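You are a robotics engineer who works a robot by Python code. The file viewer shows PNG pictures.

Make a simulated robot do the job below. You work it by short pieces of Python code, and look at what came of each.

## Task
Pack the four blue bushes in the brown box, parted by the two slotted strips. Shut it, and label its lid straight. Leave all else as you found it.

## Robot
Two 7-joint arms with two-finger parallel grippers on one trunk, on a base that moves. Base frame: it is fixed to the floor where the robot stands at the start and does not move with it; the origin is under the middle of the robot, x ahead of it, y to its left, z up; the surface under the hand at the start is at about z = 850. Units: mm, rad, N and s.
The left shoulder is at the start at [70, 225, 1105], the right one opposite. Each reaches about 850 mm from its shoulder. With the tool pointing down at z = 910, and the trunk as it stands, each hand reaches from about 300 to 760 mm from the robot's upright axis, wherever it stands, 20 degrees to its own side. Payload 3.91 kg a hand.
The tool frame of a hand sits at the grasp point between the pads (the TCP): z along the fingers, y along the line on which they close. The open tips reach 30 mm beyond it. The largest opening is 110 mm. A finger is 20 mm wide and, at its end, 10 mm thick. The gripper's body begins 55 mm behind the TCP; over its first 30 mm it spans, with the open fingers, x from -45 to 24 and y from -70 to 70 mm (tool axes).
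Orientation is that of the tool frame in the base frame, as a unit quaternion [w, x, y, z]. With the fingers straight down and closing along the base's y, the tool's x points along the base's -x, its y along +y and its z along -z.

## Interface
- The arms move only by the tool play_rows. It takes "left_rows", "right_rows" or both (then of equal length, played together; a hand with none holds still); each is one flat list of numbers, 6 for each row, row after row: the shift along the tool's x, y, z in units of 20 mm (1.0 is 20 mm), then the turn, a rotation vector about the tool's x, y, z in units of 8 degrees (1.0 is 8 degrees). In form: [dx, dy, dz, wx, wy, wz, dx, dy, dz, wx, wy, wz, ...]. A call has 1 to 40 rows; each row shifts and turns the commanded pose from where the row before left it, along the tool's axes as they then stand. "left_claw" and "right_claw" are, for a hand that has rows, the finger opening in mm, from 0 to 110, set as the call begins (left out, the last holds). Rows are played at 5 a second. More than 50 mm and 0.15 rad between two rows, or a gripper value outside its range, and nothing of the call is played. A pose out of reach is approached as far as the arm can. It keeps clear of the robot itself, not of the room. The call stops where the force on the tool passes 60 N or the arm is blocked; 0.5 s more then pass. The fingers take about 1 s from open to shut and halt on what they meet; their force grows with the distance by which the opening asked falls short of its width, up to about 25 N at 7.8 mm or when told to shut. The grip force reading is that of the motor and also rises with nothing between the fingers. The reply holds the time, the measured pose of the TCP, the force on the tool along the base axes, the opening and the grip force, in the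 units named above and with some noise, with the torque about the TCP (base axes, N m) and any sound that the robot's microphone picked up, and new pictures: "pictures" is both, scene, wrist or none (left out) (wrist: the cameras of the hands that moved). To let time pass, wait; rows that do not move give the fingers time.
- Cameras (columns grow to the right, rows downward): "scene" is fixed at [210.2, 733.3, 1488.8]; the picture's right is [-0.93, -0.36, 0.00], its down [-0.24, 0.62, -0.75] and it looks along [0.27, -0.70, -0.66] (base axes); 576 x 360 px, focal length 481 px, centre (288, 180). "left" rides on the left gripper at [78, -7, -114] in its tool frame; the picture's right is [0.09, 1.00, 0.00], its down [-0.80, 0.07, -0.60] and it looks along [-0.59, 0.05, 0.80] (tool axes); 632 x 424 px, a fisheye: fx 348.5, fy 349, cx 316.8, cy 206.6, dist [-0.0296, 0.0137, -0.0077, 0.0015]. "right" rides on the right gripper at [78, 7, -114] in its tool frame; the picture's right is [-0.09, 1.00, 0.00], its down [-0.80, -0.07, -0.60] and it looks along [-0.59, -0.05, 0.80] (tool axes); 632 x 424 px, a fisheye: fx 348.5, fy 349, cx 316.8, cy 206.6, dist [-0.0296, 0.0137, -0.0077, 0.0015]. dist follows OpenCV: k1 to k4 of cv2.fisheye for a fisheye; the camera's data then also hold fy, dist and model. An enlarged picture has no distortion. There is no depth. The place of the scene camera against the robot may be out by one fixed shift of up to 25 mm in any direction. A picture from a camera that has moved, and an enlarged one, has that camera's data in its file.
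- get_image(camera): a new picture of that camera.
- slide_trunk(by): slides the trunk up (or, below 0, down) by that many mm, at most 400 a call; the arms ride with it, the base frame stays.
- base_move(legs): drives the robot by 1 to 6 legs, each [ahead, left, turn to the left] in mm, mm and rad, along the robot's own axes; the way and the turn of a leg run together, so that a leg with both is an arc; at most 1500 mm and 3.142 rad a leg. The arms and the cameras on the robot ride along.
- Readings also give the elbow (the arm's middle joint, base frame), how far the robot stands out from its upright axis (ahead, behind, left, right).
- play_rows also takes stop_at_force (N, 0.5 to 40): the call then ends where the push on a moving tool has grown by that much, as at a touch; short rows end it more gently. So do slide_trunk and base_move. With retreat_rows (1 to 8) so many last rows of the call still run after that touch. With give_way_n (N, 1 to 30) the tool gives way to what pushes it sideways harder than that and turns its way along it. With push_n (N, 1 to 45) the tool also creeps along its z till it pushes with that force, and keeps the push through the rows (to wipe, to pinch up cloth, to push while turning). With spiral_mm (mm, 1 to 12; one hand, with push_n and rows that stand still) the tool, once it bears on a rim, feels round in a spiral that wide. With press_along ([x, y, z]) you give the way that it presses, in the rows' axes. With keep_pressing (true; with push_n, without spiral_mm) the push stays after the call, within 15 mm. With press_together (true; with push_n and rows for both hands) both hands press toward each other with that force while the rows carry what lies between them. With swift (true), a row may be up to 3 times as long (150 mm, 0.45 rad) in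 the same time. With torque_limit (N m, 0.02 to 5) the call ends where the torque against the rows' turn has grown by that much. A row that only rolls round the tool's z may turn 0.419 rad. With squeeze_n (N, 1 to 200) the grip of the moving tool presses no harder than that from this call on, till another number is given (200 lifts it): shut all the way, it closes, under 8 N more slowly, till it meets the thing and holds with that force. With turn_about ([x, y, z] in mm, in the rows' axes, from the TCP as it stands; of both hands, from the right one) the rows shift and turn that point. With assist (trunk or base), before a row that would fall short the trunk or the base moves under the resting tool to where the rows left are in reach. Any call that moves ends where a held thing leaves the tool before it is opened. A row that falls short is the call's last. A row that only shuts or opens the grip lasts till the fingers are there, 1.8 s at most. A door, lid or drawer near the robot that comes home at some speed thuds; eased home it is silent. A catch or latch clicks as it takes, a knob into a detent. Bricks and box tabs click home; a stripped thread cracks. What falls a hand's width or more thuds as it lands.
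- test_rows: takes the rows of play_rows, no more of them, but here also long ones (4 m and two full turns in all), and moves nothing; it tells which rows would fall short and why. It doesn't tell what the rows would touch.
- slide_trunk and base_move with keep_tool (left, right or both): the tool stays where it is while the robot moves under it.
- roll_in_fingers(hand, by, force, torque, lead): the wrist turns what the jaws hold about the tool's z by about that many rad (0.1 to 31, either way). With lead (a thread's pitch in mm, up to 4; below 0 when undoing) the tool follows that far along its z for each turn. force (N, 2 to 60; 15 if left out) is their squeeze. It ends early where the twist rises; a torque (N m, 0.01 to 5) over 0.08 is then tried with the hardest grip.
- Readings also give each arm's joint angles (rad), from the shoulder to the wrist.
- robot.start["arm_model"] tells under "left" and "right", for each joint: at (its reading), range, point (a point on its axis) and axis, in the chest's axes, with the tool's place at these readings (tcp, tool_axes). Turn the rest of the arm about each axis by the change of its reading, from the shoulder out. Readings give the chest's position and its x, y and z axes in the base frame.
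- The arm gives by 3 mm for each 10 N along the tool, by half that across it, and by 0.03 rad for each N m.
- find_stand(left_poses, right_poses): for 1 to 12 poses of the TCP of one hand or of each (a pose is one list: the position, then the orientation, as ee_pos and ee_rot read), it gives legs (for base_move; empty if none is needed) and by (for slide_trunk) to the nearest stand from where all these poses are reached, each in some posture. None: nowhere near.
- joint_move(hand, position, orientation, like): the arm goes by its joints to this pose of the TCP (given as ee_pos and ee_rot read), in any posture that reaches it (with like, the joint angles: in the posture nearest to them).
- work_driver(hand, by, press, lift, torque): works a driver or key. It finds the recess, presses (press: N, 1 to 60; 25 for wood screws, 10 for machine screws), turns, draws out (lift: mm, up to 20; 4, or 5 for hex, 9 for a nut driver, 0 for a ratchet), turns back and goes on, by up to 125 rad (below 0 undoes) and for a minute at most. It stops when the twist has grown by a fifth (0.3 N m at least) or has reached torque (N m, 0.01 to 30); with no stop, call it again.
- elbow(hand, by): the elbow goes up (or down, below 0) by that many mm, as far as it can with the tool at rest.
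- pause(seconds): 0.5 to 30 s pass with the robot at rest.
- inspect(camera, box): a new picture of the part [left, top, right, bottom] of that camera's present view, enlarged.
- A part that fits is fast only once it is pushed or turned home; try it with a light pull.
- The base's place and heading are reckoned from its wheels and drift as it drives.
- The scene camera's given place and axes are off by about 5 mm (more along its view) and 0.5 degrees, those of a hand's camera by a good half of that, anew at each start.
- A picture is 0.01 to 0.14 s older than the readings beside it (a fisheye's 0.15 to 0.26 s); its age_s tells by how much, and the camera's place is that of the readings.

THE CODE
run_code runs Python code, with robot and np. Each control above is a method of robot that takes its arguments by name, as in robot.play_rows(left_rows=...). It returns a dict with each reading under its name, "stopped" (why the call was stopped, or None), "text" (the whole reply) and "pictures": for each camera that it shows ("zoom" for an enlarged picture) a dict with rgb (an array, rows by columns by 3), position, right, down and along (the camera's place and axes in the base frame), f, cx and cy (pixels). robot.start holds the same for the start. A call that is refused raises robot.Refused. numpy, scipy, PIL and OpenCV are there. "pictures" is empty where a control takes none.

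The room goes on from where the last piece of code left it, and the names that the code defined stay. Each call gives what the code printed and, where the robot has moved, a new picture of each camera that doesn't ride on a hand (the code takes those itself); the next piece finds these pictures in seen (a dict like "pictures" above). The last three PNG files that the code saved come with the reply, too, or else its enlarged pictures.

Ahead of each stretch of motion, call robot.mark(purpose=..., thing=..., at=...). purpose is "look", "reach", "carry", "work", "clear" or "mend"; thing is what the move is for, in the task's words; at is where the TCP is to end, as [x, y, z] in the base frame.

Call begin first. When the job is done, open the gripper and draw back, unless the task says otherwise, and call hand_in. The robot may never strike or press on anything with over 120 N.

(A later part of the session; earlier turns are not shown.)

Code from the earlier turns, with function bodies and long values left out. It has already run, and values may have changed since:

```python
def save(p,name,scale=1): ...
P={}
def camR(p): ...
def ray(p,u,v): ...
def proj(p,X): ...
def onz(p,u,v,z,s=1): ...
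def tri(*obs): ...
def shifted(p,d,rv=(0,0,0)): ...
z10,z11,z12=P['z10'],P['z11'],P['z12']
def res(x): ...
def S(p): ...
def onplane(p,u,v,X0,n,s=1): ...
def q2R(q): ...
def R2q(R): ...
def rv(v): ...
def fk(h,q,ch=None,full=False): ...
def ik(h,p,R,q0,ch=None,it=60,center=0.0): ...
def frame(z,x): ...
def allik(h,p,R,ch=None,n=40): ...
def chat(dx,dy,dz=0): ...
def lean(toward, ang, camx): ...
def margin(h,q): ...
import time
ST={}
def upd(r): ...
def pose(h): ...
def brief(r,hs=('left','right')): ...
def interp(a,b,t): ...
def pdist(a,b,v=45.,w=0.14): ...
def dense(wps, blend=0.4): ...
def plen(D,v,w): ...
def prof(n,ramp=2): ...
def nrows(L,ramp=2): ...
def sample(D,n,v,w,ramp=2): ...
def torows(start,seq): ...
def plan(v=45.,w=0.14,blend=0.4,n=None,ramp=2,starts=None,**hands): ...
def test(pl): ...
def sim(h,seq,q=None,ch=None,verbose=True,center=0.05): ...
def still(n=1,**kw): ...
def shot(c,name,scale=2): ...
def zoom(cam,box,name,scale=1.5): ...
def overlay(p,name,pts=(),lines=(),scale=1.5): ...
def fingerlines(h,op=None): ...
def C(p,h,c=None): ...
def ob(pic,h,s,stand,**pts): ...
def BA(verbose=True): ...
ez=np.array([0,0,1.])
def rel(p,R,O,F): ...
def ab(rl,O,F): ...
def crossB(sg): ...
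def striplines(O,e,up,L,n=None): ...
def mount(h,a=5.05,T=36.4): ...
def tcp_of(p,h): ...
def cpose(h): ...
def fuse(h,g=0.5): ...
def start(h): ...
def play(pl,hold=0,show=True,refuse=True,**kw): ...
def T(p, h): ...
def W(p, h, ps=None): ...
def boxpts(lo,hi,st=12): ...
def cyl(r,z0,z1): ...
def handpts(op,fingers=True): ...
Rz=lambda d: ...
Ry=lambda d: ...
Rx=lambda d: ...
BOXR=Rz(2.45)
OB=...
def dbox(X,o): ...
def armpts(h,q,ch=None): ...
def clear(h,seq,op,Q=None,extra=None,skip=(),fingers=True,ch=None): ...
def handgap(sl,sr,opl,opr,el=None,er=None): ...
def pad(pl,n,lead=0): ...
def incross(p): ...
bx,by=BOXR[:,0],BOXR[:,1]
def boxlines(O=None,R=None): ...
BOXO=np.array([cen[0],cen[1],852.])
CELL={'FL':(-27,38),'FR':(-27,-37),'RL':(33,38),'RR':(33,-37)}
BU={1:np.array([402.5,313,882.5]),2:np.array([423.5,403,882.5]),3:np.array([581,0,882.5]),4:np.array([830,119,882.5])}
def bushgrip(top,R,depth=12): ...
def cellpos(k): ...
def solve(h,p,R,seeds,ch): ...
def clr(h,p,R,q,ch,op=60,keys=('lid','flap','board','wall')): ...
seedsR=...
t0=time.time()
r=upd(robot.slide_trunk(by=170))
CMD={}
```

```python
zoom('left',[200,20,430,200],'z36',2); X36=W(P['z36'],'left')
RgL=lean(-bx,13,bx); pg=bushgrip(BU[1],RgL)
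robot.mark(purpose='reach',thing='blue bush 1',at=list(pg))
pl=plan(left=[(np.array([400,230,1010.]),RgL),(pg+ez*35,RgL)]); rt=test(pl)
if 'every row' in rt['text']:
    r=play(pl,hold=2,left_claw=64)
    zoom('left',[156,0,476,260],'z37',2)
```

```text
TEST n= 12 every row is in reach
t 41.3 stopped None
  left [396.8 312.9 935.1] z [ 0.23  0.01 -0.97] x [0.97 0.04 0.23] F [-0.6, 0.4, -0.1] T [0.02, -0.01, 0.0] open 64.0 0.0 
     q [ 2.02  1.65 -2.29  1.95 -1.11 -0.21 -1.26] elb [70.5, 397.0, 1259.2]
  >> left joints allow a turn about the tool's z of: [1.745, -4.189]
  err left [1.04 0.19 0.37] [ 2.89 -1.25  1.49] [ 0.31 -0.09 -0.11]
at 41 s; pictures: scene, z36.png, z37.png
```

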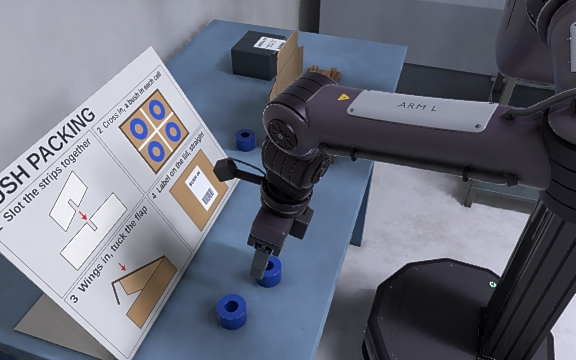

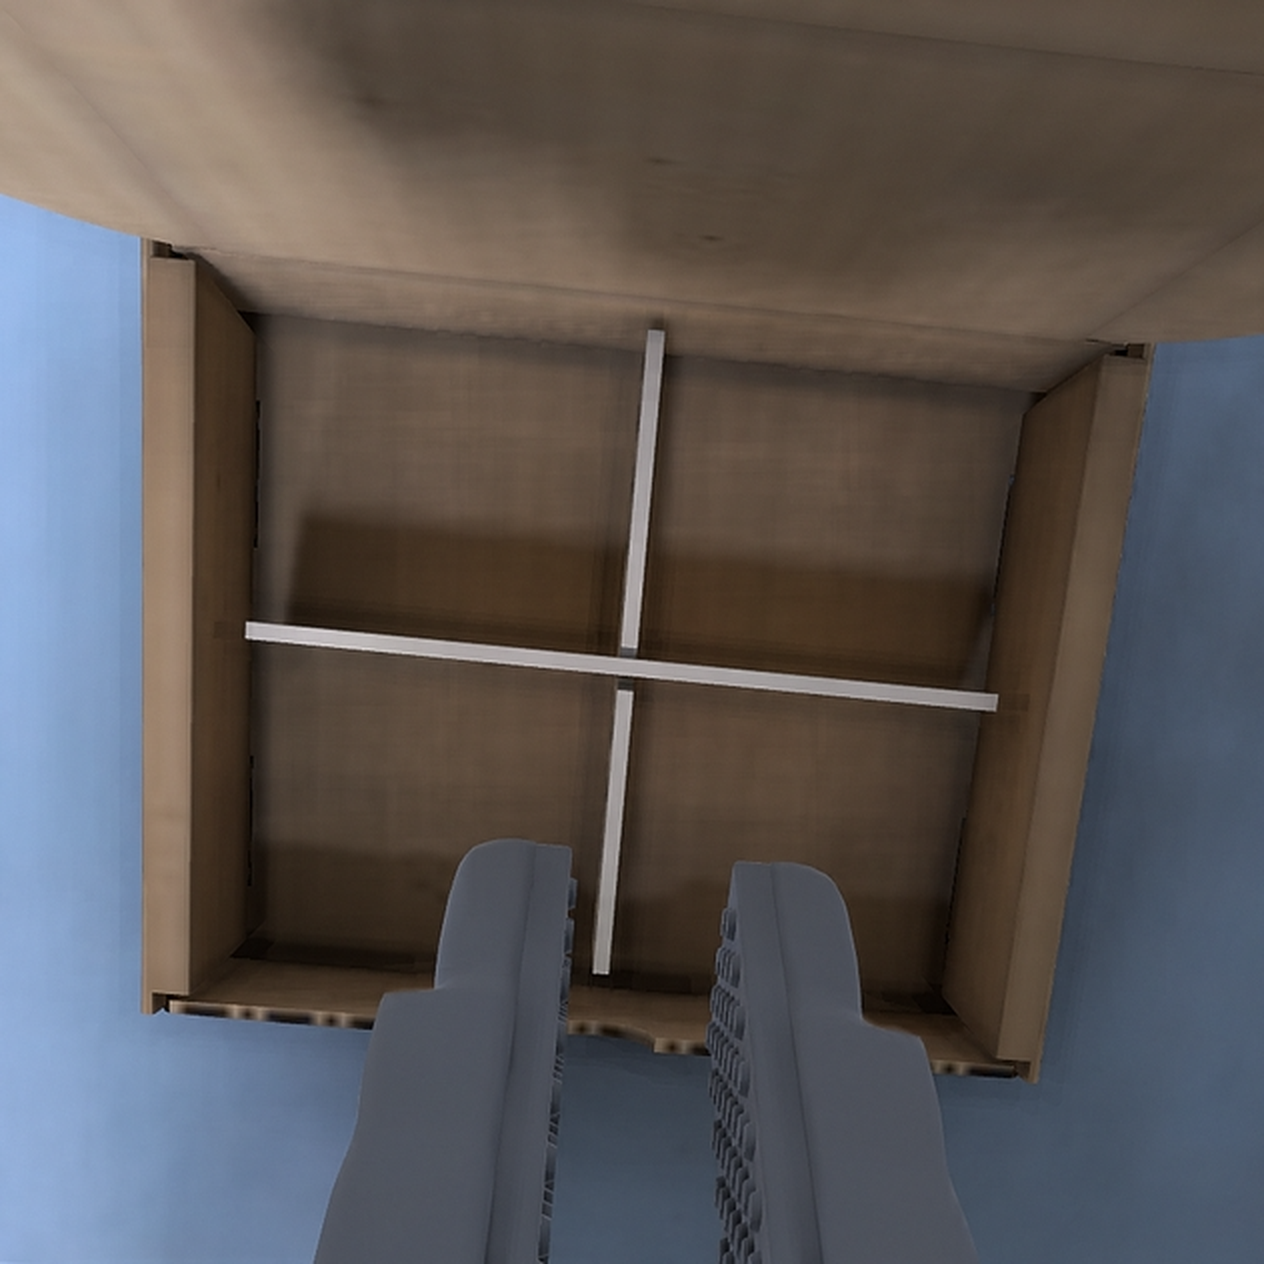

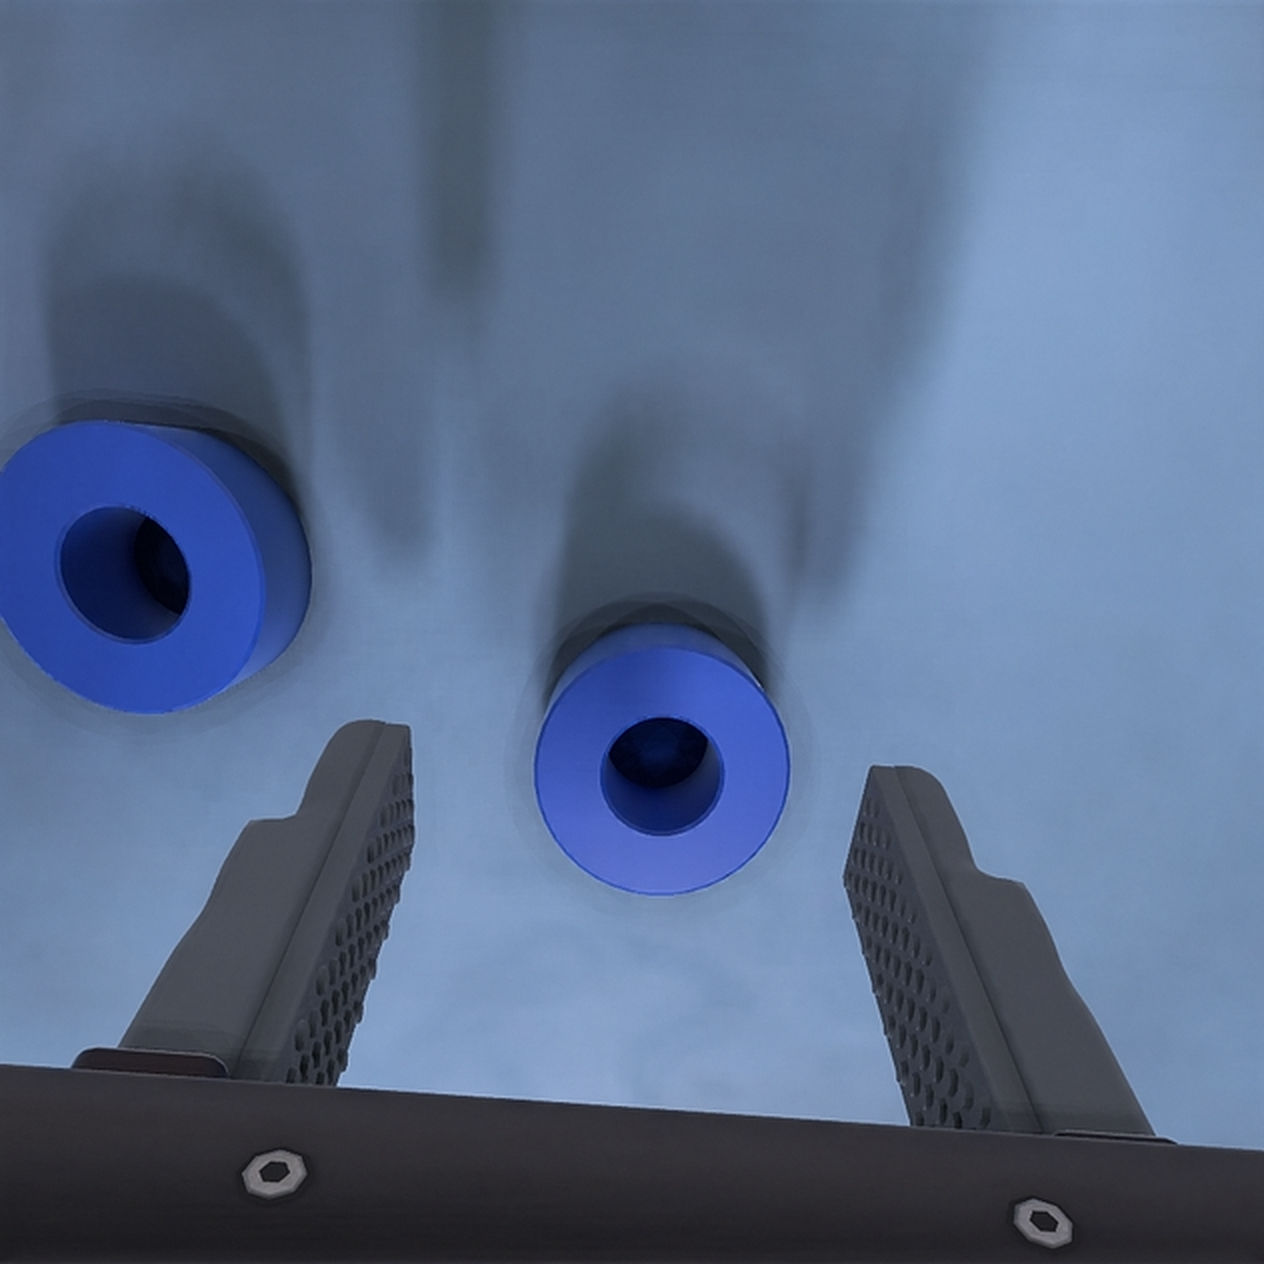

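```python
c=W(P['z37'],'left')
def circ(c,uv,z,s):
    X=np.array([onz(c,u,v,z,s)[:2] for u,v in uv]); A=np.c_[2*X,np.ones(len(X))]; k=np.linalg.lstsq(A,(X**2).sum(1),rcond=None)[0]
    return k[:2],2*np.sqrt(k[2]+k[0]**2+k[1]**2)
for z in(880,882.5,885):
    print(z,circ(c,[(535,770),(790,768),(662,646),(662,894)],z,2),circ(c,[(601,776),(724,775),(662,716),(662,835)],z,2),circ(c,[(55,563),(190,584),(117,506),(136,644)],z,2))
for z in(850,852,854): print('bottom far edge',z,onz(c,660,623,z,2))
print(tri((c,662,776,2),(S(z12),704,184,2)),tri((c,662,776,2),(C(z11,'left'),332,497,1.5)))
print('cross',[BOXR.T@(onz(X36,u,v,893.2,2)-BOXO) for u,v in[(246,630),(998,703),(656,330),(601,974)]])
print('rim',[BOXR.T@(onz(X36,u,v,902.3,2)-BOXO) for u,v in[(195,261),(1100,356),(189,993),(998,1058)]])
```

```text
880 (array([401.46, 307.71]), np.float64(43.64944976889809)) (array([401.27, 307.7 ]), np.float64(21.039052935842722)) (array([422.4 , 397.44]), np.float64(20.915164978442863))
882.5 (array([402.09, 307.9 ]), np.float64(43.05329485326235)) (array([401.9 , 307.89]), np.float64(20.75170601866802)) (array([422.74, 396.41]), np.float64(20.629510096667676))
885 (array([402.72, 308.08]), np.float64(42.457139937637116)) (array([402.53, 308.07]), np.float64(20.464359101481477)) (array([423.09, 395.37]), np.float64(20.34385521490152))
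bottom far edge 850 [423.08 310.17 850.  ]
bottom far edge 852 [423.3  310.27 852.  ]
bottom far edge 854 [423.53 310.38 854.  ]
(array([402.01, 308.69, 877.41]), array([1.61, 1.61])) (array([401.09, 308.22, 881.  ]), array([0.65, 0.65]))
cross [array([ 4.53, 70.1 , 41.2 ]), array([  4.2 , -67.73,  41.2 ]), array([60.36,  1.05, 41.2 ]), array([-52.42,   1.21,  41.2 ])]
rim [array([61.67, 77.81, 50.3 ]), array([ 61.93, -74.2 ,  50.3 ]), array([-60.81,  77.41,  50.3 ]), array([-60.53, -75.5 ,  50.3 ])]
at 41 s; pictures: none, as the robot has not moved
```

```python
BU[1]=np.array([401.4,307.7,880.3]); BU[2]=np.array([422.4,397.4,880.3])
CELL={'FL':(-25.5,37.7),'FR':(-25.5,-35.5),'RL':(34,37.7),'RR':(34,-35.5)}
def cellpos(k): return BOXO+BOXR@np.array([*CELL[k],31.6])
DEP=11
pg=bushgrip(BU[1],RgL,DEP)
r=play(plan(left=[(pg,RgL)],v=22))
r=still(2,left_claw=0)
pl_=bushgrip(cellpos('FR'),RgL,DEP)
pl=plan(left=[(pg+ez*85,RgL),(pl_+ez*85,RgL),(pl_+ez*54,RgL)],blend=0.9); Q,_,_=sim('left',pl['left'][1])
ptsBu=(cyl(22,-28.5,0)+BU[1]-pg)@RgL
clear('left',pl['left'][1],44,Q,ptsBu); rt=test(pl)
if 'every row' in rt['text'] and 39<ST['left_opening']<45:
    robot.mark(purpose='carry',thing='blue bush 1 into its cell',at=list(pl_))
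    r=play(pl,hold=2)
    zoom('left',[100,0,550,280],'z38',2)
```

```text
t 42.5 stopped None
  left [395.5 307.3 899.9] z [ 0.22  0.01 -0.97] x [0.97 0.04 0.23] F [-0.1, 0.5, 1.1] T [-0.03, -0.01, -0.01] open 64.0 0.2 
     q [ 1.93  1.59 -2.35  1.93 -0.96 -0.23 -1.26] elb [83.6, 399.1, 1268.0]
  >> left joints allow a turn about the tool's z of: [1.745, -4.189]
  err left [ 0.84 -0.11  1.37] [ 1.19 -2.08  0.72] [ 0.31  0.02 -0.11]
t 43.8 stopped None
  left [394.6 306.  901. ] z [ 0.22  0.01 -0.97] x [0.97 0.04 0.23] F [0.1, 0.2, 1.3] T [-0.03, 0.0, -0.01] open 42.7 24.4 
     q [ 1.93  1.59 -2.34  1.93 -0.96 -0.22 -1.26] elb [85.0, 396.0, 1266.3]
  >> left joints allow a turn about the tool's z of: [1.745, -4.189]
sim left maxerr 0.0 min margin 0.15 [ 1.73  0.78 -1.87  2.16 -1.31 -0.24 -0.16] end [ 1.73  0.2  -1.94  1.85 -1.23 -0.17  0.1 ]
clear left {'lid': (57.0, 13), 'flap': (17.0, 13), 'box': (6.0, 13), 'table': (14.0, 0)}
TEST n= 14 every row is in reach
t 48.0 stopped None
  left [ 423.4 -125.7  957.9] z [ 0.23  0.01 -0.97] x [0.97 0.04 0.23] F [0.0, 0.8, -1.3] T [0.03, 0.03, -0.01] open 42.7 25.4 
     q [ 1.75  0.21 -1.96  1.88 -1.21 -0.17  0.12] elb [366.6, 138.8, 1327.2]
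  >> left joints allow a turn about the tool's z of: [3.491, -2.967]
  err left [ 0.94 -0.43  2.07] [0.32 0.02 2.33] [-0.04 -0.21 -0.03]
at 48 s; pictures: scene, z38.png
```

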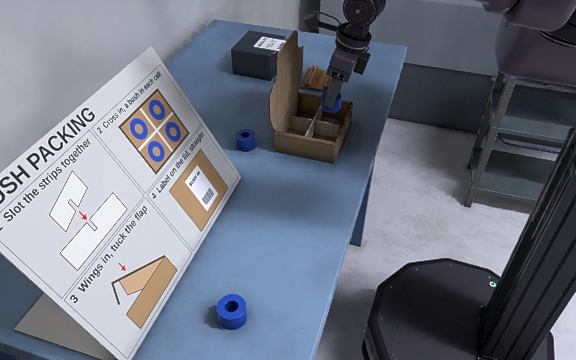

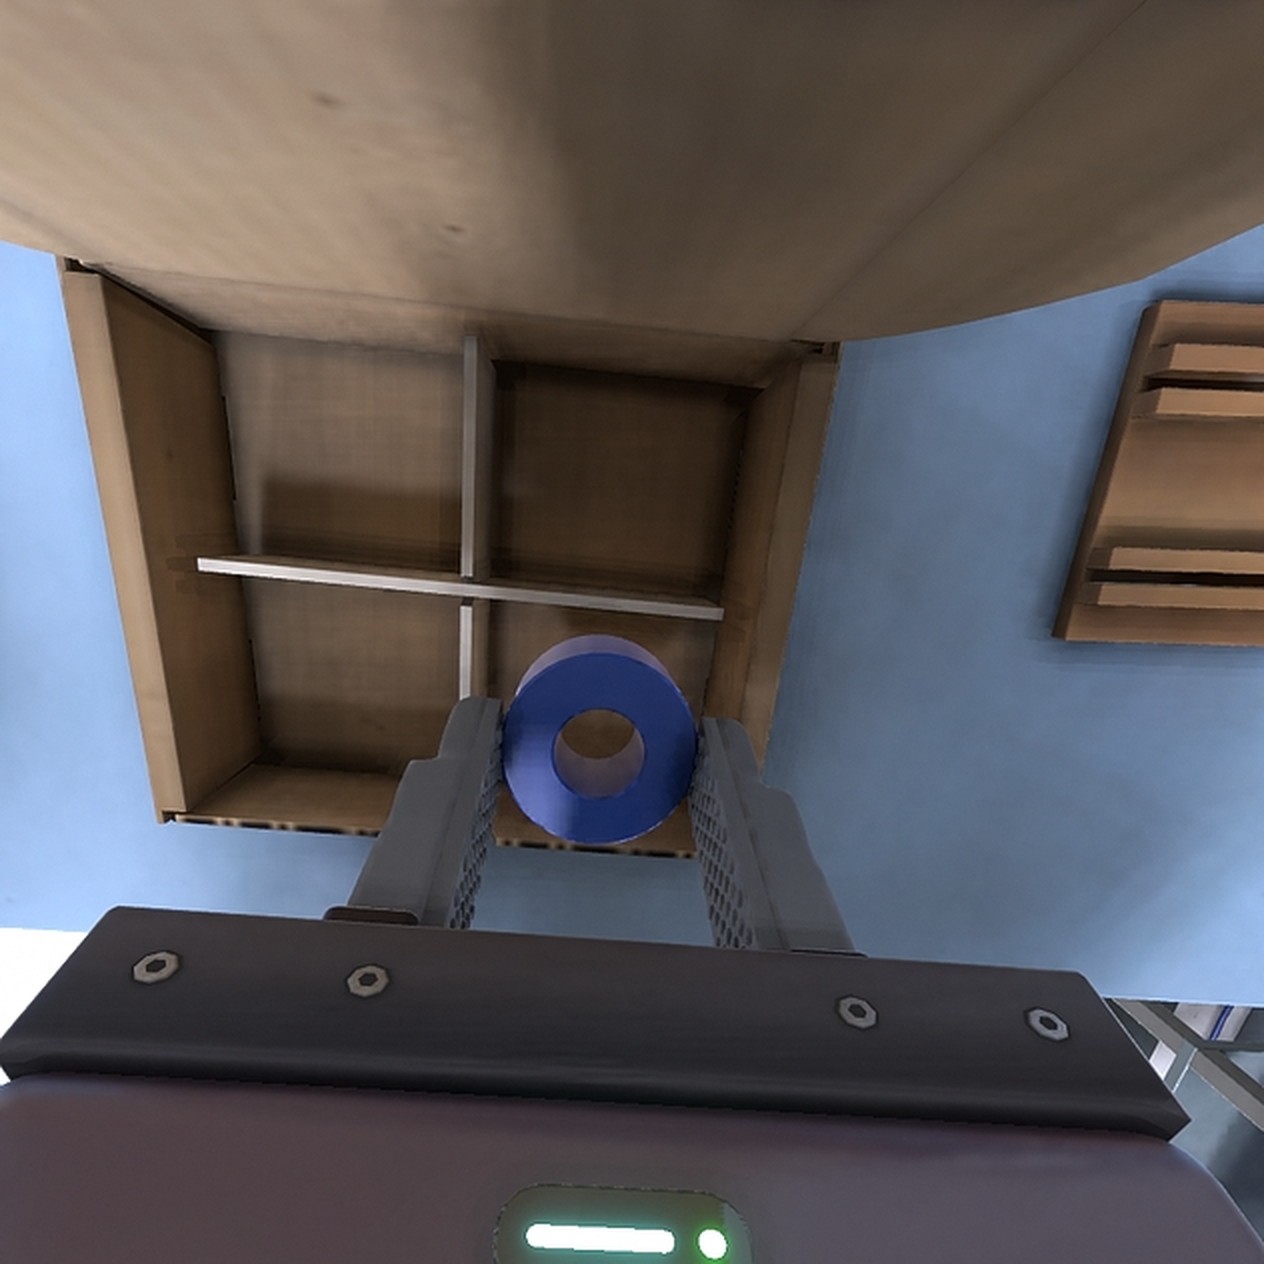

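```python
c=W(P['z38'],'left'); bc=lambda X: BOXR.T@(X-BOXO)
print('cross',[bc(onz(c,u,v,893.2,2)) for u,v in[(197,565),(724,613),(471,336),(466,607)]])
print('rim',[bc(onz(c,u,v,902.3,2)) for u,v in[(101,276),(803,363),(187,809),(746,728)]])
pL,RL=CMD['left']; tp=pL+30*RL[:,2]
print('tip',bc(tp),'bush',circ(c,[(503,748),(696,752),(598,651),(600,843)],tp[2]+DEP-1,2))
```

```text
cross [array([ 3.76, 69.45, 41.2 ]), array([  4.11, -67.04,  41.2 ]), array([58.95,  0.75, 41.2 ]), array([-0.42,  1.03, 41.2 ])]
rim [array([60.26, 76.89, 50.3 ]), array([ 58.99, -74.11,  50.3 ]), array([-60.34,  76.34,  50.3 ]), array([-24.02, -76.  ,  50.3 ])]
tip [-25.29 -35.59  75.26] bush (array([ 430.75, -125.01]), np.float64(43.17594752906612))
at 48 s; pictures: none, as the robot has not moved
```

```python
def lower(h,k,R,dx=0,dy=0,dep=DEP,f=2.5):
    tgt=bushgrip(cellpos(k),R,dep)+bx*dx+by*dy
    a=plan(**{h:[(tgt+ez*40,R),(tgt+ez*5,R)]},v=5,ramp=1); b=plan(**{h:[(tgt-ez*2.5,R)]},v=2.2,ramp=0,starts={h:(tgt+ez*5,R)})
    r=play({h:(a[h][0],a[h][1]+b[h][1])},stop_at_force=f)
    p,R_=CMD[h]; print('tip in box',bc(p+30*R_[:,2])); return r
r=lower('left','FR',RgL,dx=-0.8,dy=-0.2)
zoom('left',[170,60,470,300],'z39',1.5)
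```

```text
t 51.6 stopped stopped in row 15 (left hand): the force on the tool changed by as much as was asked; the commanded pose now lies on the row's line, as far along as the tool got
  left [ 422.5 -123.3  903.4] z [ 0.23  0.01 -0.97] x [0.97 0.04 0.23] F [0.8, 0.3, -0.4] T [-0.01, 0.04, 0.01] open 42.7 24.9 
     q [ 1.66  0.17 -2.05  1.81 -1.11 -0.26  0.09] elb [367.9, 130.9, 1297.5]
  >> left joints allow a turn about the tool's z of: [3.316, -2.967] | stopped in row 15 (left hand): the force on the tool changed by as much as was asked; the commanded pose now lies on the row's line, as far along as the tool got
  err left [0.83 2.2  4.07] [0.94 0.9  3.49] [-0.04 -0.21 -0.03]
tip in box [-25.28 -34.21  21.9 ]
at 52 s; pictures: scene, z39.png
```

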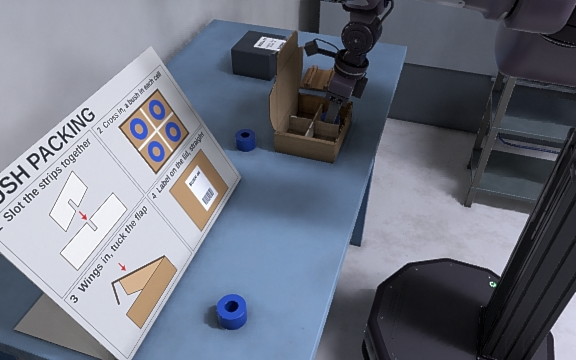

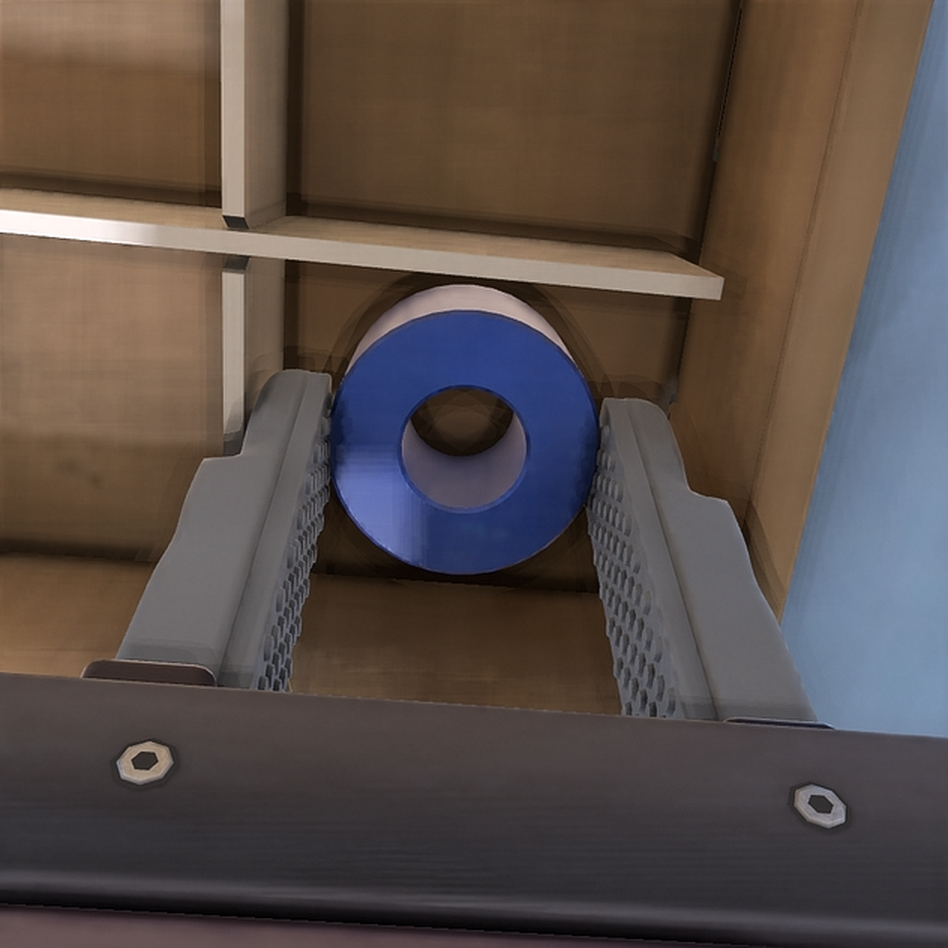

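```python
pL,RL=CMD['left']; pg=bushgrip(BU[2],RgL,DEP)
a=plan(left=[(pL+ez*42,RL)],v=16,ramp=1)
b=plan(left=[(pL+ez*75,RL),(pg+ez*70,RgL),(pg+ez*38,RgL)],blend=0.9,ramp=1,starts={'left':(pL+ez*42,RL)})
seq=[a['left'][0]]*3+a['left'][1]+b['left'][1]; pl={'left':(a['left'][0],seq)}
Q,_,_=sim('left',seq); clear('left',seq[7:],47,Q[7:]); rt=test(pl)
if 'every row' in rt['text']:
    robot.mark(purpose='clear',thing='blue bush 1',at=list(pL+ez*42))
    r=still(2,left_claw=46.6)
    robot.mark(purpose='reach',thing='blue bush 2',at=list(pg))
    r=play({'left':(a['left'][0],seq[3:])},hold=2)
    zoom('left',[206,60,426,260],'z40',1.5); zoom('scene',[265,85,365,170],'z41',2)
```

```text
sim left maxerr 0.0 min margin 0.24 [ 1.76  0.23 -1.94  1.89 -1.23 -0.15  0.12] end [ 1.6   1.61 -1.88  1.67 -1.07 -0.05 -1.48]
clear left {'lid': (67.0, 0), 'flap': (23.0, 0), 'box': (32.0, 0), 'table': (53.0, 13)}
TEST n= 21 every row is in reach
t 52.3 stopped None
  left [ 422.4 -123.4  903.9] z [ 0.23  0.01 -0.97] x [0.97 0.04 0.23] F [-0.3, 0.1, 0.9] T [0.01, 0.03, 0.0] open 46.9 0.1 
     q [ 1.66  0.17 -2.05  1.8  -1.11 -0.25  0.08] elb [367.9, 130.9, 1297.5]
  >> left joints allow a turn about the tool's z of: [3.316, -2.967]
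t 57.2 stopped None
  left [413.5 397.9 938.5] z [ 0.23  0.01 -0.97] x [0.97 0.04 0.23] F [0.5, -0.1, 0.4] T [0.02, -0.01, -0.03] open 46.9 0.0 
     q [ 1.84  1.63 -2.1   1.68 -1.09 -0.06 -1.49] elb [76.7, 397.3, 1270.7]
  >> left joints allow a turn about the tool's z of: [1.396, -4.363]
  err left [-2.16  0.79  1.97] [-2.76 -0.98  0.48] [-0.04 -0.21 -0.03]
at 57 s; pictures: scene, z40.png, z41.png
```

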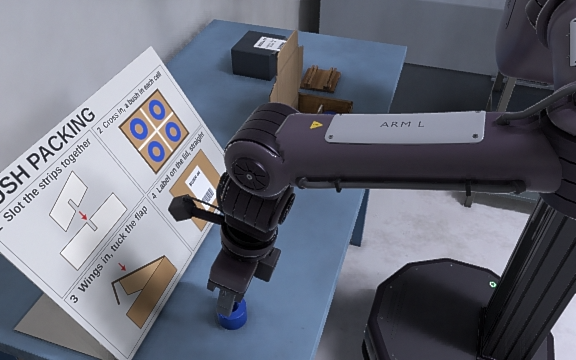

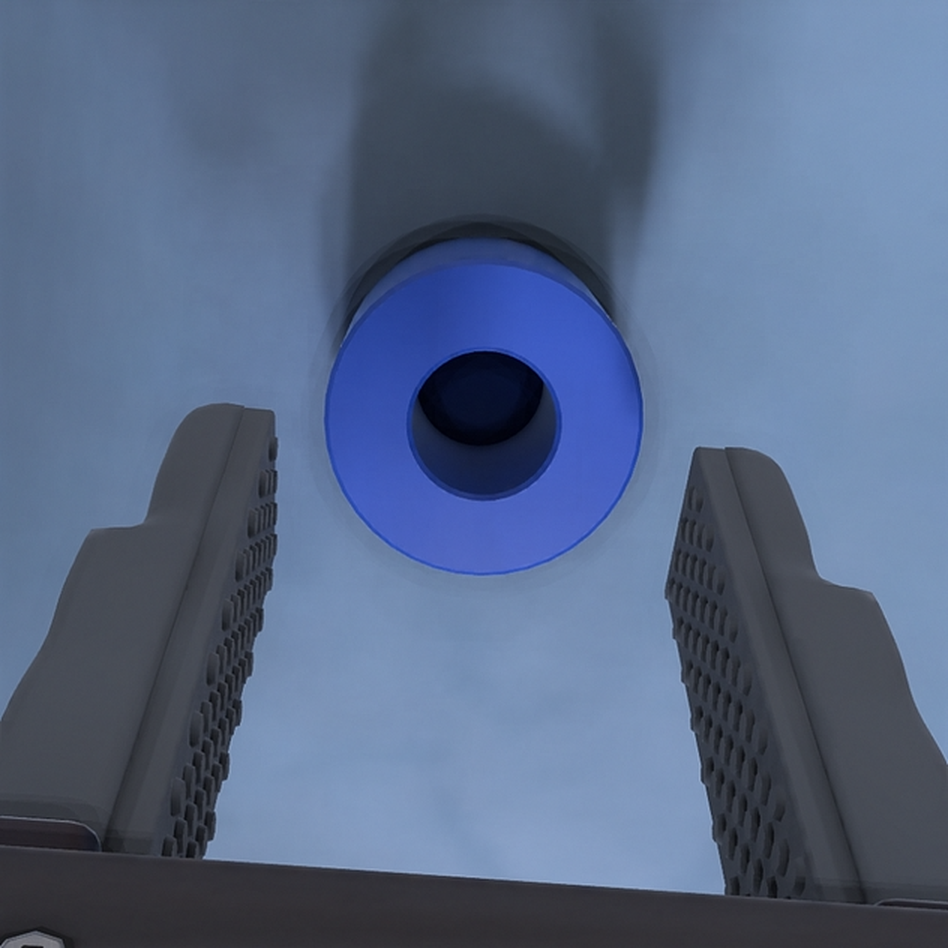

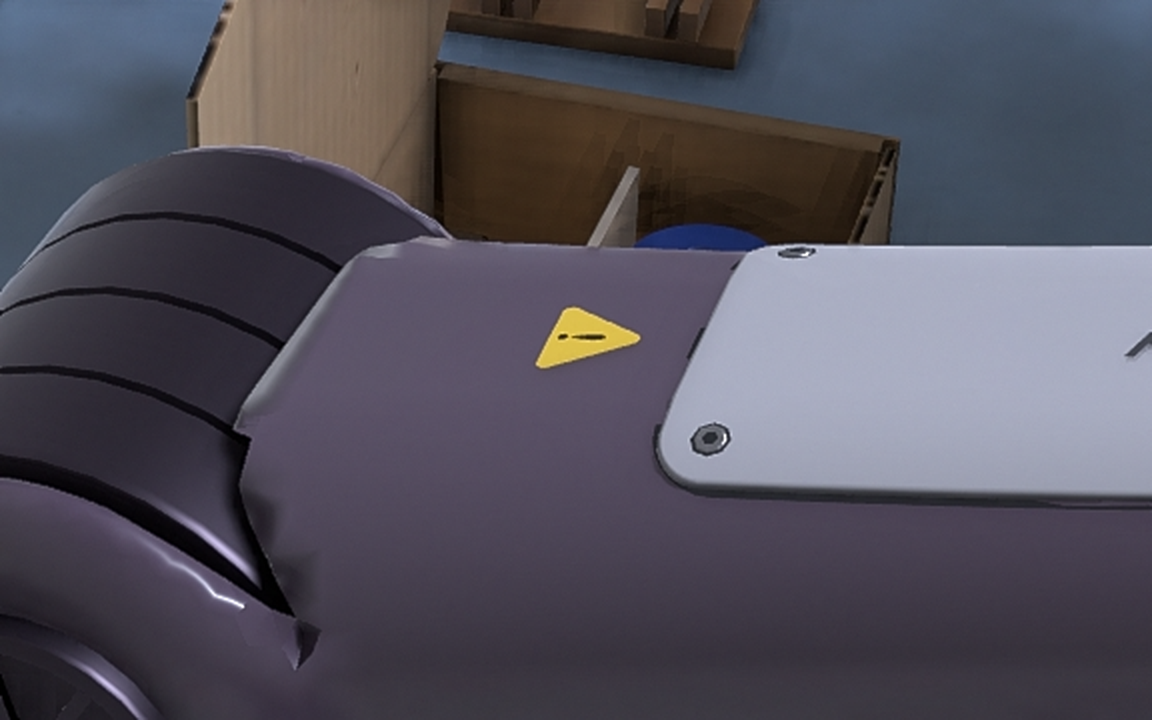

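```python
c=W(P['z40'],'left'); cc,dd=circ(c,[(325,415),(643,420),(484,263),(484,575)],880.3,1.5); print(cc,dd)
BU[2]=np.r_[cc,880.3]; pg=bushgrip(BU[2],RgL,DEP)
r=play(plan(left=[(pg,RgL)],v=12),left_claw=58)
r=still(2,left_claw=0)
pl_=bushgrip(cellpos('FL'),RgL,DEP)
pl=plan(left=[(pg+ez*85,RgL),(pl_+ez*85,RgL),(pl_+ez*54,RgL)],blend=0.9); Q,_,_=sim('left',pl['left'][1])
clear('left',pl['left'][1],44,Q,ptsBu); rt=test(pl)
if 'every row' in rt['text'] and 39<ST['left_opening']<45:
    robot.mark(purpose='carry',thing='blue bush 2 into its cell',at=list(pl_))
    r=play(pl,hold=2)
    zoom('left',[100,0,550,280],'z42',2)
```

```text
[424.76 396.58] 43.57094547341342
t 58.7 stopped None
  left [418.5 395.8 898.2] z [ 0.23  0.01 -0.97] x [0.97 0.04 0.23] F [0.5, -0.2, -0.6] T [-0.02, 0.02, -0.01] open 57.7 0.0 
     q [ 1.75  1.56 -2.16  1.63 -0.93 -0.04 -1.47] elb [92.8, 395.3, 1270.8]
  >> left joints allow a turn about the tool's z of: [1.396, -4.363]
  err left [ 0.48 -0.49 -0.33] [ 1.03 -1.45 -0.29] [-0.04 -0.1  -0.03]
t 59.9 stopped None
  left [418.6 395.6 898.5] z [ 0.22  0.01 -0.97] x [0.97 0.04 0.22] F [0.5, 0.0, 0.6] T [-0.01, 0.0, 0.01] open 43.1 25.1 
     q [ 1.75  1.56 -2.16  1.62 -0.94 -0.04 -1.47] elb [94.9, 394.3, 1273.8]
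  >> left joints allow a turn about the tool's z of: [1.396, -4.363]
sim left maxerr 0.0 min margin 0.11 [ 1.68  0.75 -1.81  2.13 -1.35 -0.25 -0.16] end [ 1.68  0.47 -1.91  2.   -1.27 -0.26 -0.02]
clear left {'lid': (57.0, 13), 'flap': (17.0, 13), 'box': (6.0, 13), 'table': (14.0, 0)}
TEST n= 14 every row is in reach
t 64.1 stopped None
  left [419.7 -50.3 955.6] z [ 0.22  0.01 -0.97] x [0.97 0.04 0.22] F [0.3, -0.3, -0.2] T [0.0, 0.0, 0.04] open 43.1 24.9 
     q [ 1.73  0.47 -1.96  2.04 -1.22 -0.24  0.  ] elb [341.3, 219.3, 1313.5]
  >> left joints allow a turn about the tool's z of: [3.316, -2.967]
  err left [ 0.37  1.84 -0.23] [-0.34  1.38 -0.51] [-0.05  0.13 -0.03]
at 64 s; pictures: scene, z42.png
```

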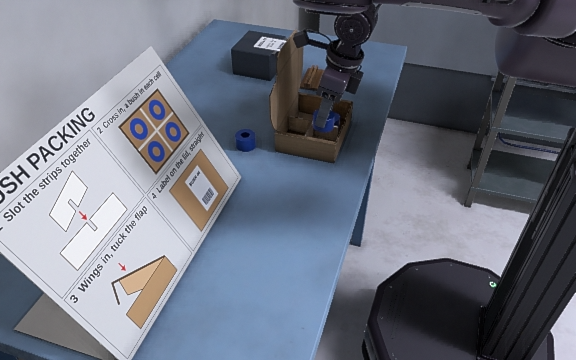

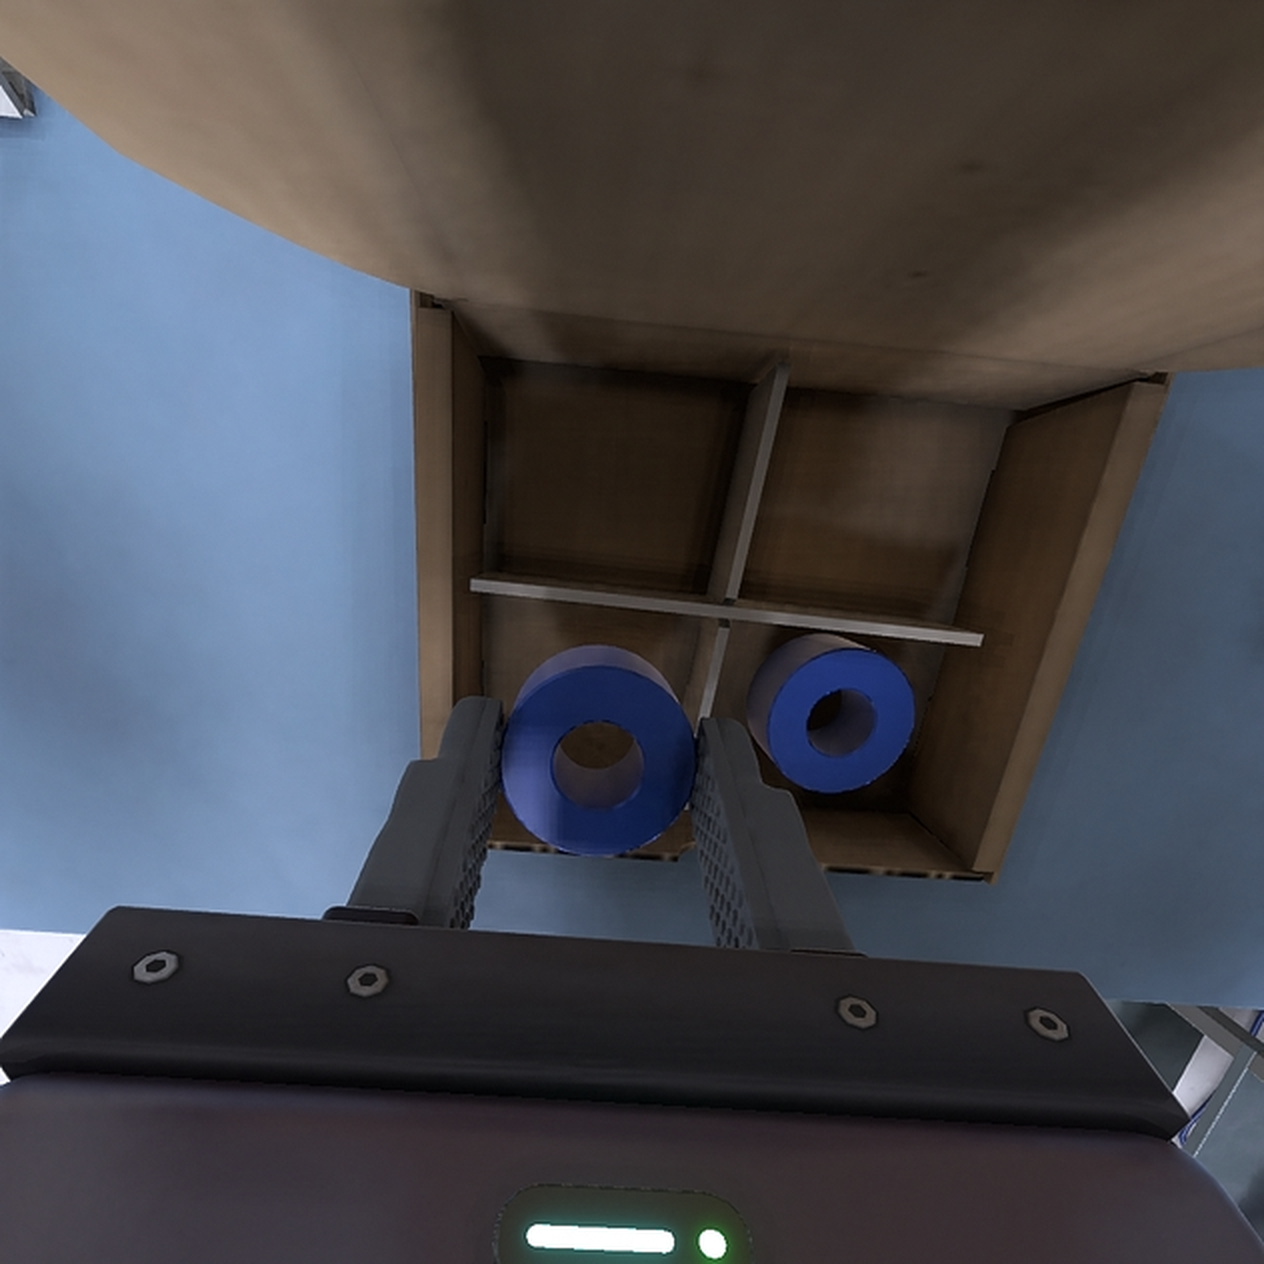

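```python
c=W(P['z42'],'left')
print('cross',[bc(onz(c,u,v,893.2,2)) for u,v in[(471,585),(983,640),(784,366),(723,630),(706,710)]])
print('rim',[bc(onz(c,u,v,902.3,2)) for u,v in[(451,311),(1134,382),(454,700),(973,868)]])
pL,RL=CMD['left']; tp=pL+30*RL[:,2]
print('tip',bc(tp),'bush',circ(c,[(502,760),(695,765),(598,663),(598,855)],tp[2]+DEP,2))
```

```text
cross [array([ 4.96, 73.48, 41.2 ]), array([  3.26, -64.1 ,  41.2 ]), array([59.53,  1.94, 41.2 ]), array([-0.38,  6.47, 41.2 ]), array([-22.13,   7.7 ,  41.2 ])]
rim [array([60.69, 77.34, 50.3 ]), array([ 62.01, -75.3 ,  50.3 ]), array([-23.27,  76.06,  50.3 ]), array([-59.99, -76.49,  50.3 ])]
tip [-25.5   38.18  74.48] bush (array([424.94, -51.42]), np.float64(43.3668785658453))
at 64 s; pictures: none, as the robot has not moved
```

```python
tp39=tcp_of(P['z39'],'left'); c=W(P['z39'],'left',tp39)
print('tcp tip',bc(tp39[0]+30*tp39[1][:,2]))
print('z39 cross',[bc(onz(c,u,v,893.2,1.5)) for u,v in[(233,0),(234,216),(234,269),(234,440),(721,288)]], 'rim',[bc(onz(c,u,v,902.3,1.5)) for u,v in[(860,0),(752,510)]])
zoom('left',[290,40,490,240],'z43',2); c=W(P['z43'],'left')
```

```text
tcp tip [-25.29 -34.86  21.6 ]
z39 cross [array([33.97, -0.37, 41.2 ]), array([ 8.51, -0.35, 41.2 ]), array([ 1.59, -0.31, 41.2 ]), array([-22.9 ,  -0.17,  41.2 ]), array([  4.94, -68.18,  41.2 ])] rim [array([ 39.68, -75.42,  50.3 ]), array([-24.33, -76.12,  50.3 ])]
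at 64 s; pictures: z43.png
```

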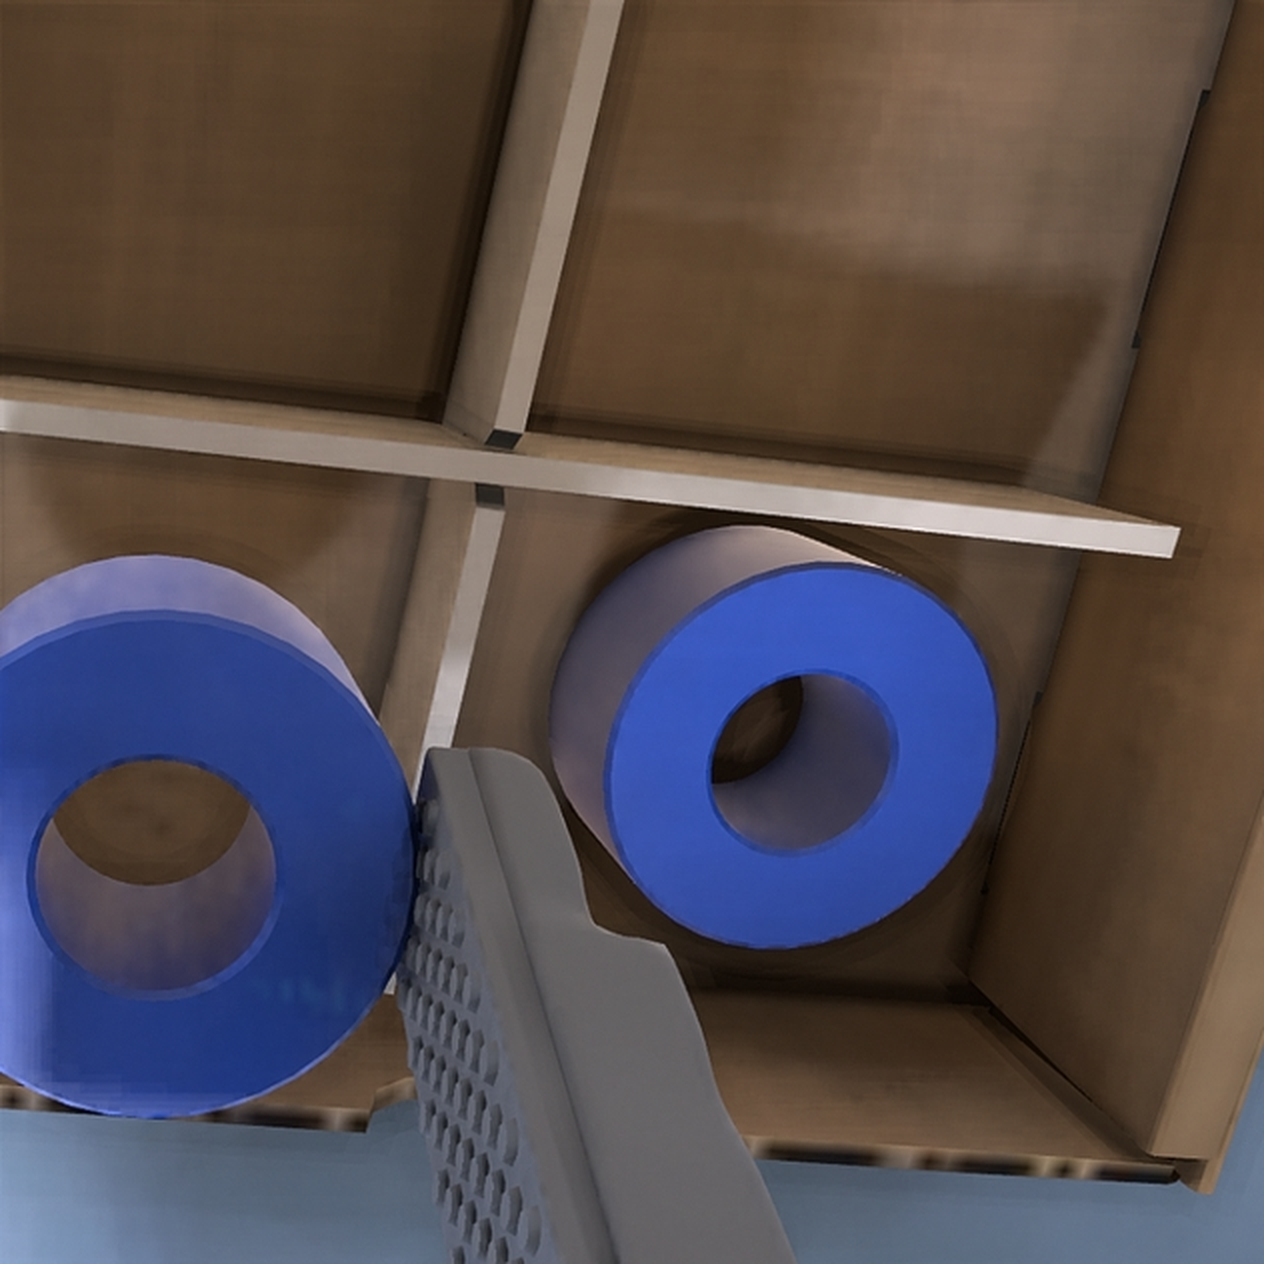

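```python
tipto=lambda x,y,z,R: (BOXO+BOXR@np.array([x,y,z])-30*R[:,2],R)
robot.mark(purpose='mend',thing='cross of slotted strips, back to the middle',at=list(tipto(-25,23.8,47,RgL)[0]))
r=play(plan(left=[tipto(-25,35,47,RgL),tipto(-25,23.8,47,RgL)],v=5,ramp=1,blend=0.3),hold=1,stop_at_force=3)
zoom('left',[100,0,550,280],'z44',2)
```

```text
t 66.3 stopped None
  left [421.4 -65.9 928.7] z [ 0.22  0.01 -0.97] x [0.97 0.04 0.22] F [0.5, -0.3, -1.0] T [-0.01, 0.0, -0.01] open 43.1 24.9 
     q [ 1.66  0.41 -1.98  1.96 -1.19 -0.29 -0.01] elb [354.0, 199.4, 1296.0]
  >> left joints allow a turn about the tool's z of: [3.316, -2.967]
  err left [0.98 0.1  0.47] [ 1.35  0.26 -0.77] [-0.05  0.13 -0.03]
at 66 s; pictures: scene, z44.png
```

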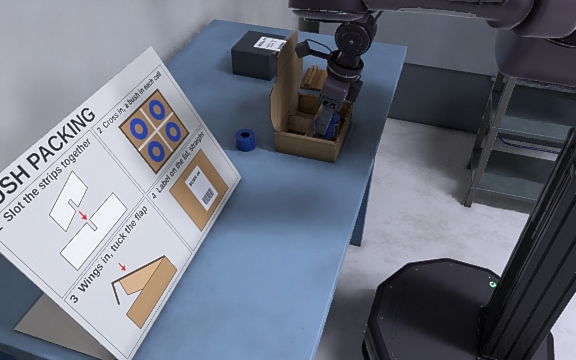

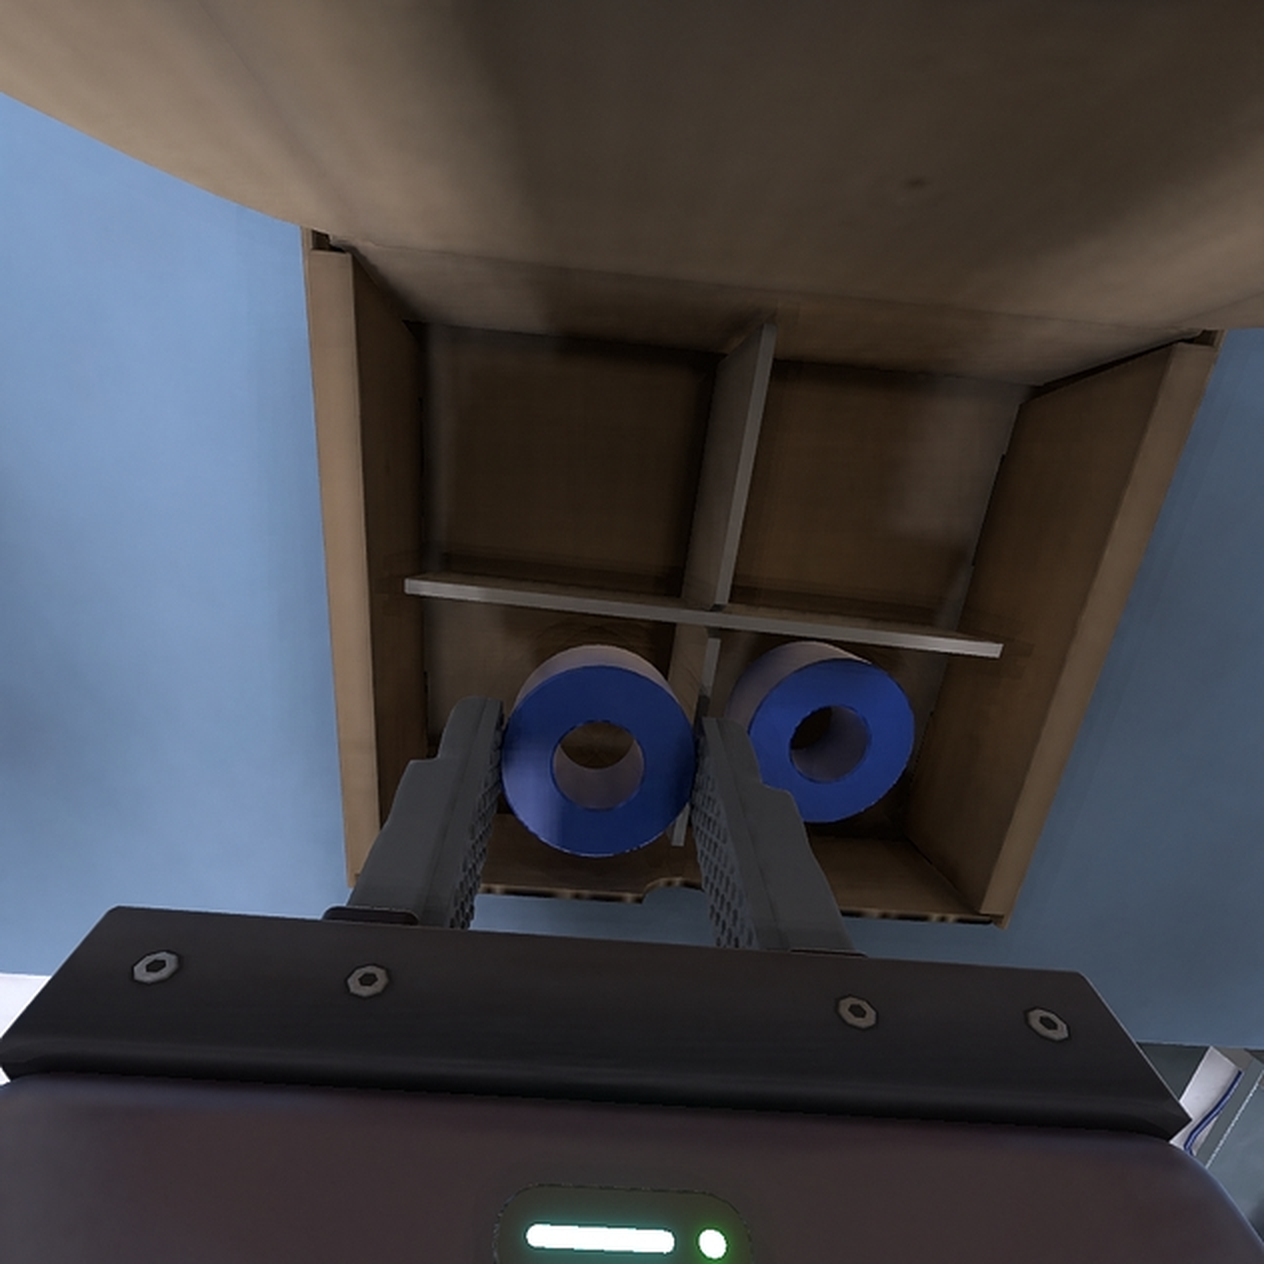

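```python
c=W(P['z44'],'left')
print('cross',[bc(onz(c,u,v,893.2,2)) for u,v in[(405,585),(1002,651),(770,325),(714,640),(678,846)]])
print('rim',[bc(onz(c,u,v,902.3,2)) for u,v in[(352,254),(1175,344),(379,820),(979,913)]])
```

```text
cross [array([ 6.57, 69.52, 41.2 ]), array([  4.39, -67.9 ,  41.2 ]), array([60.93, -2.11, 41.2 ]), array([ 0.92, -0.6 , 41.2 ]), array([-51.24,   0.55,  41.2 ])]
rim [array([61.87, 75.52, 50.3 ]), array([ 62.93, -76.7 ,  50.3 ]), array([-46.43,  74.6 ,  50.3 ]), array([-59.63, -77.96,  50.3 ])]
at 66 s; pictures: none, as the robot has not moved
```

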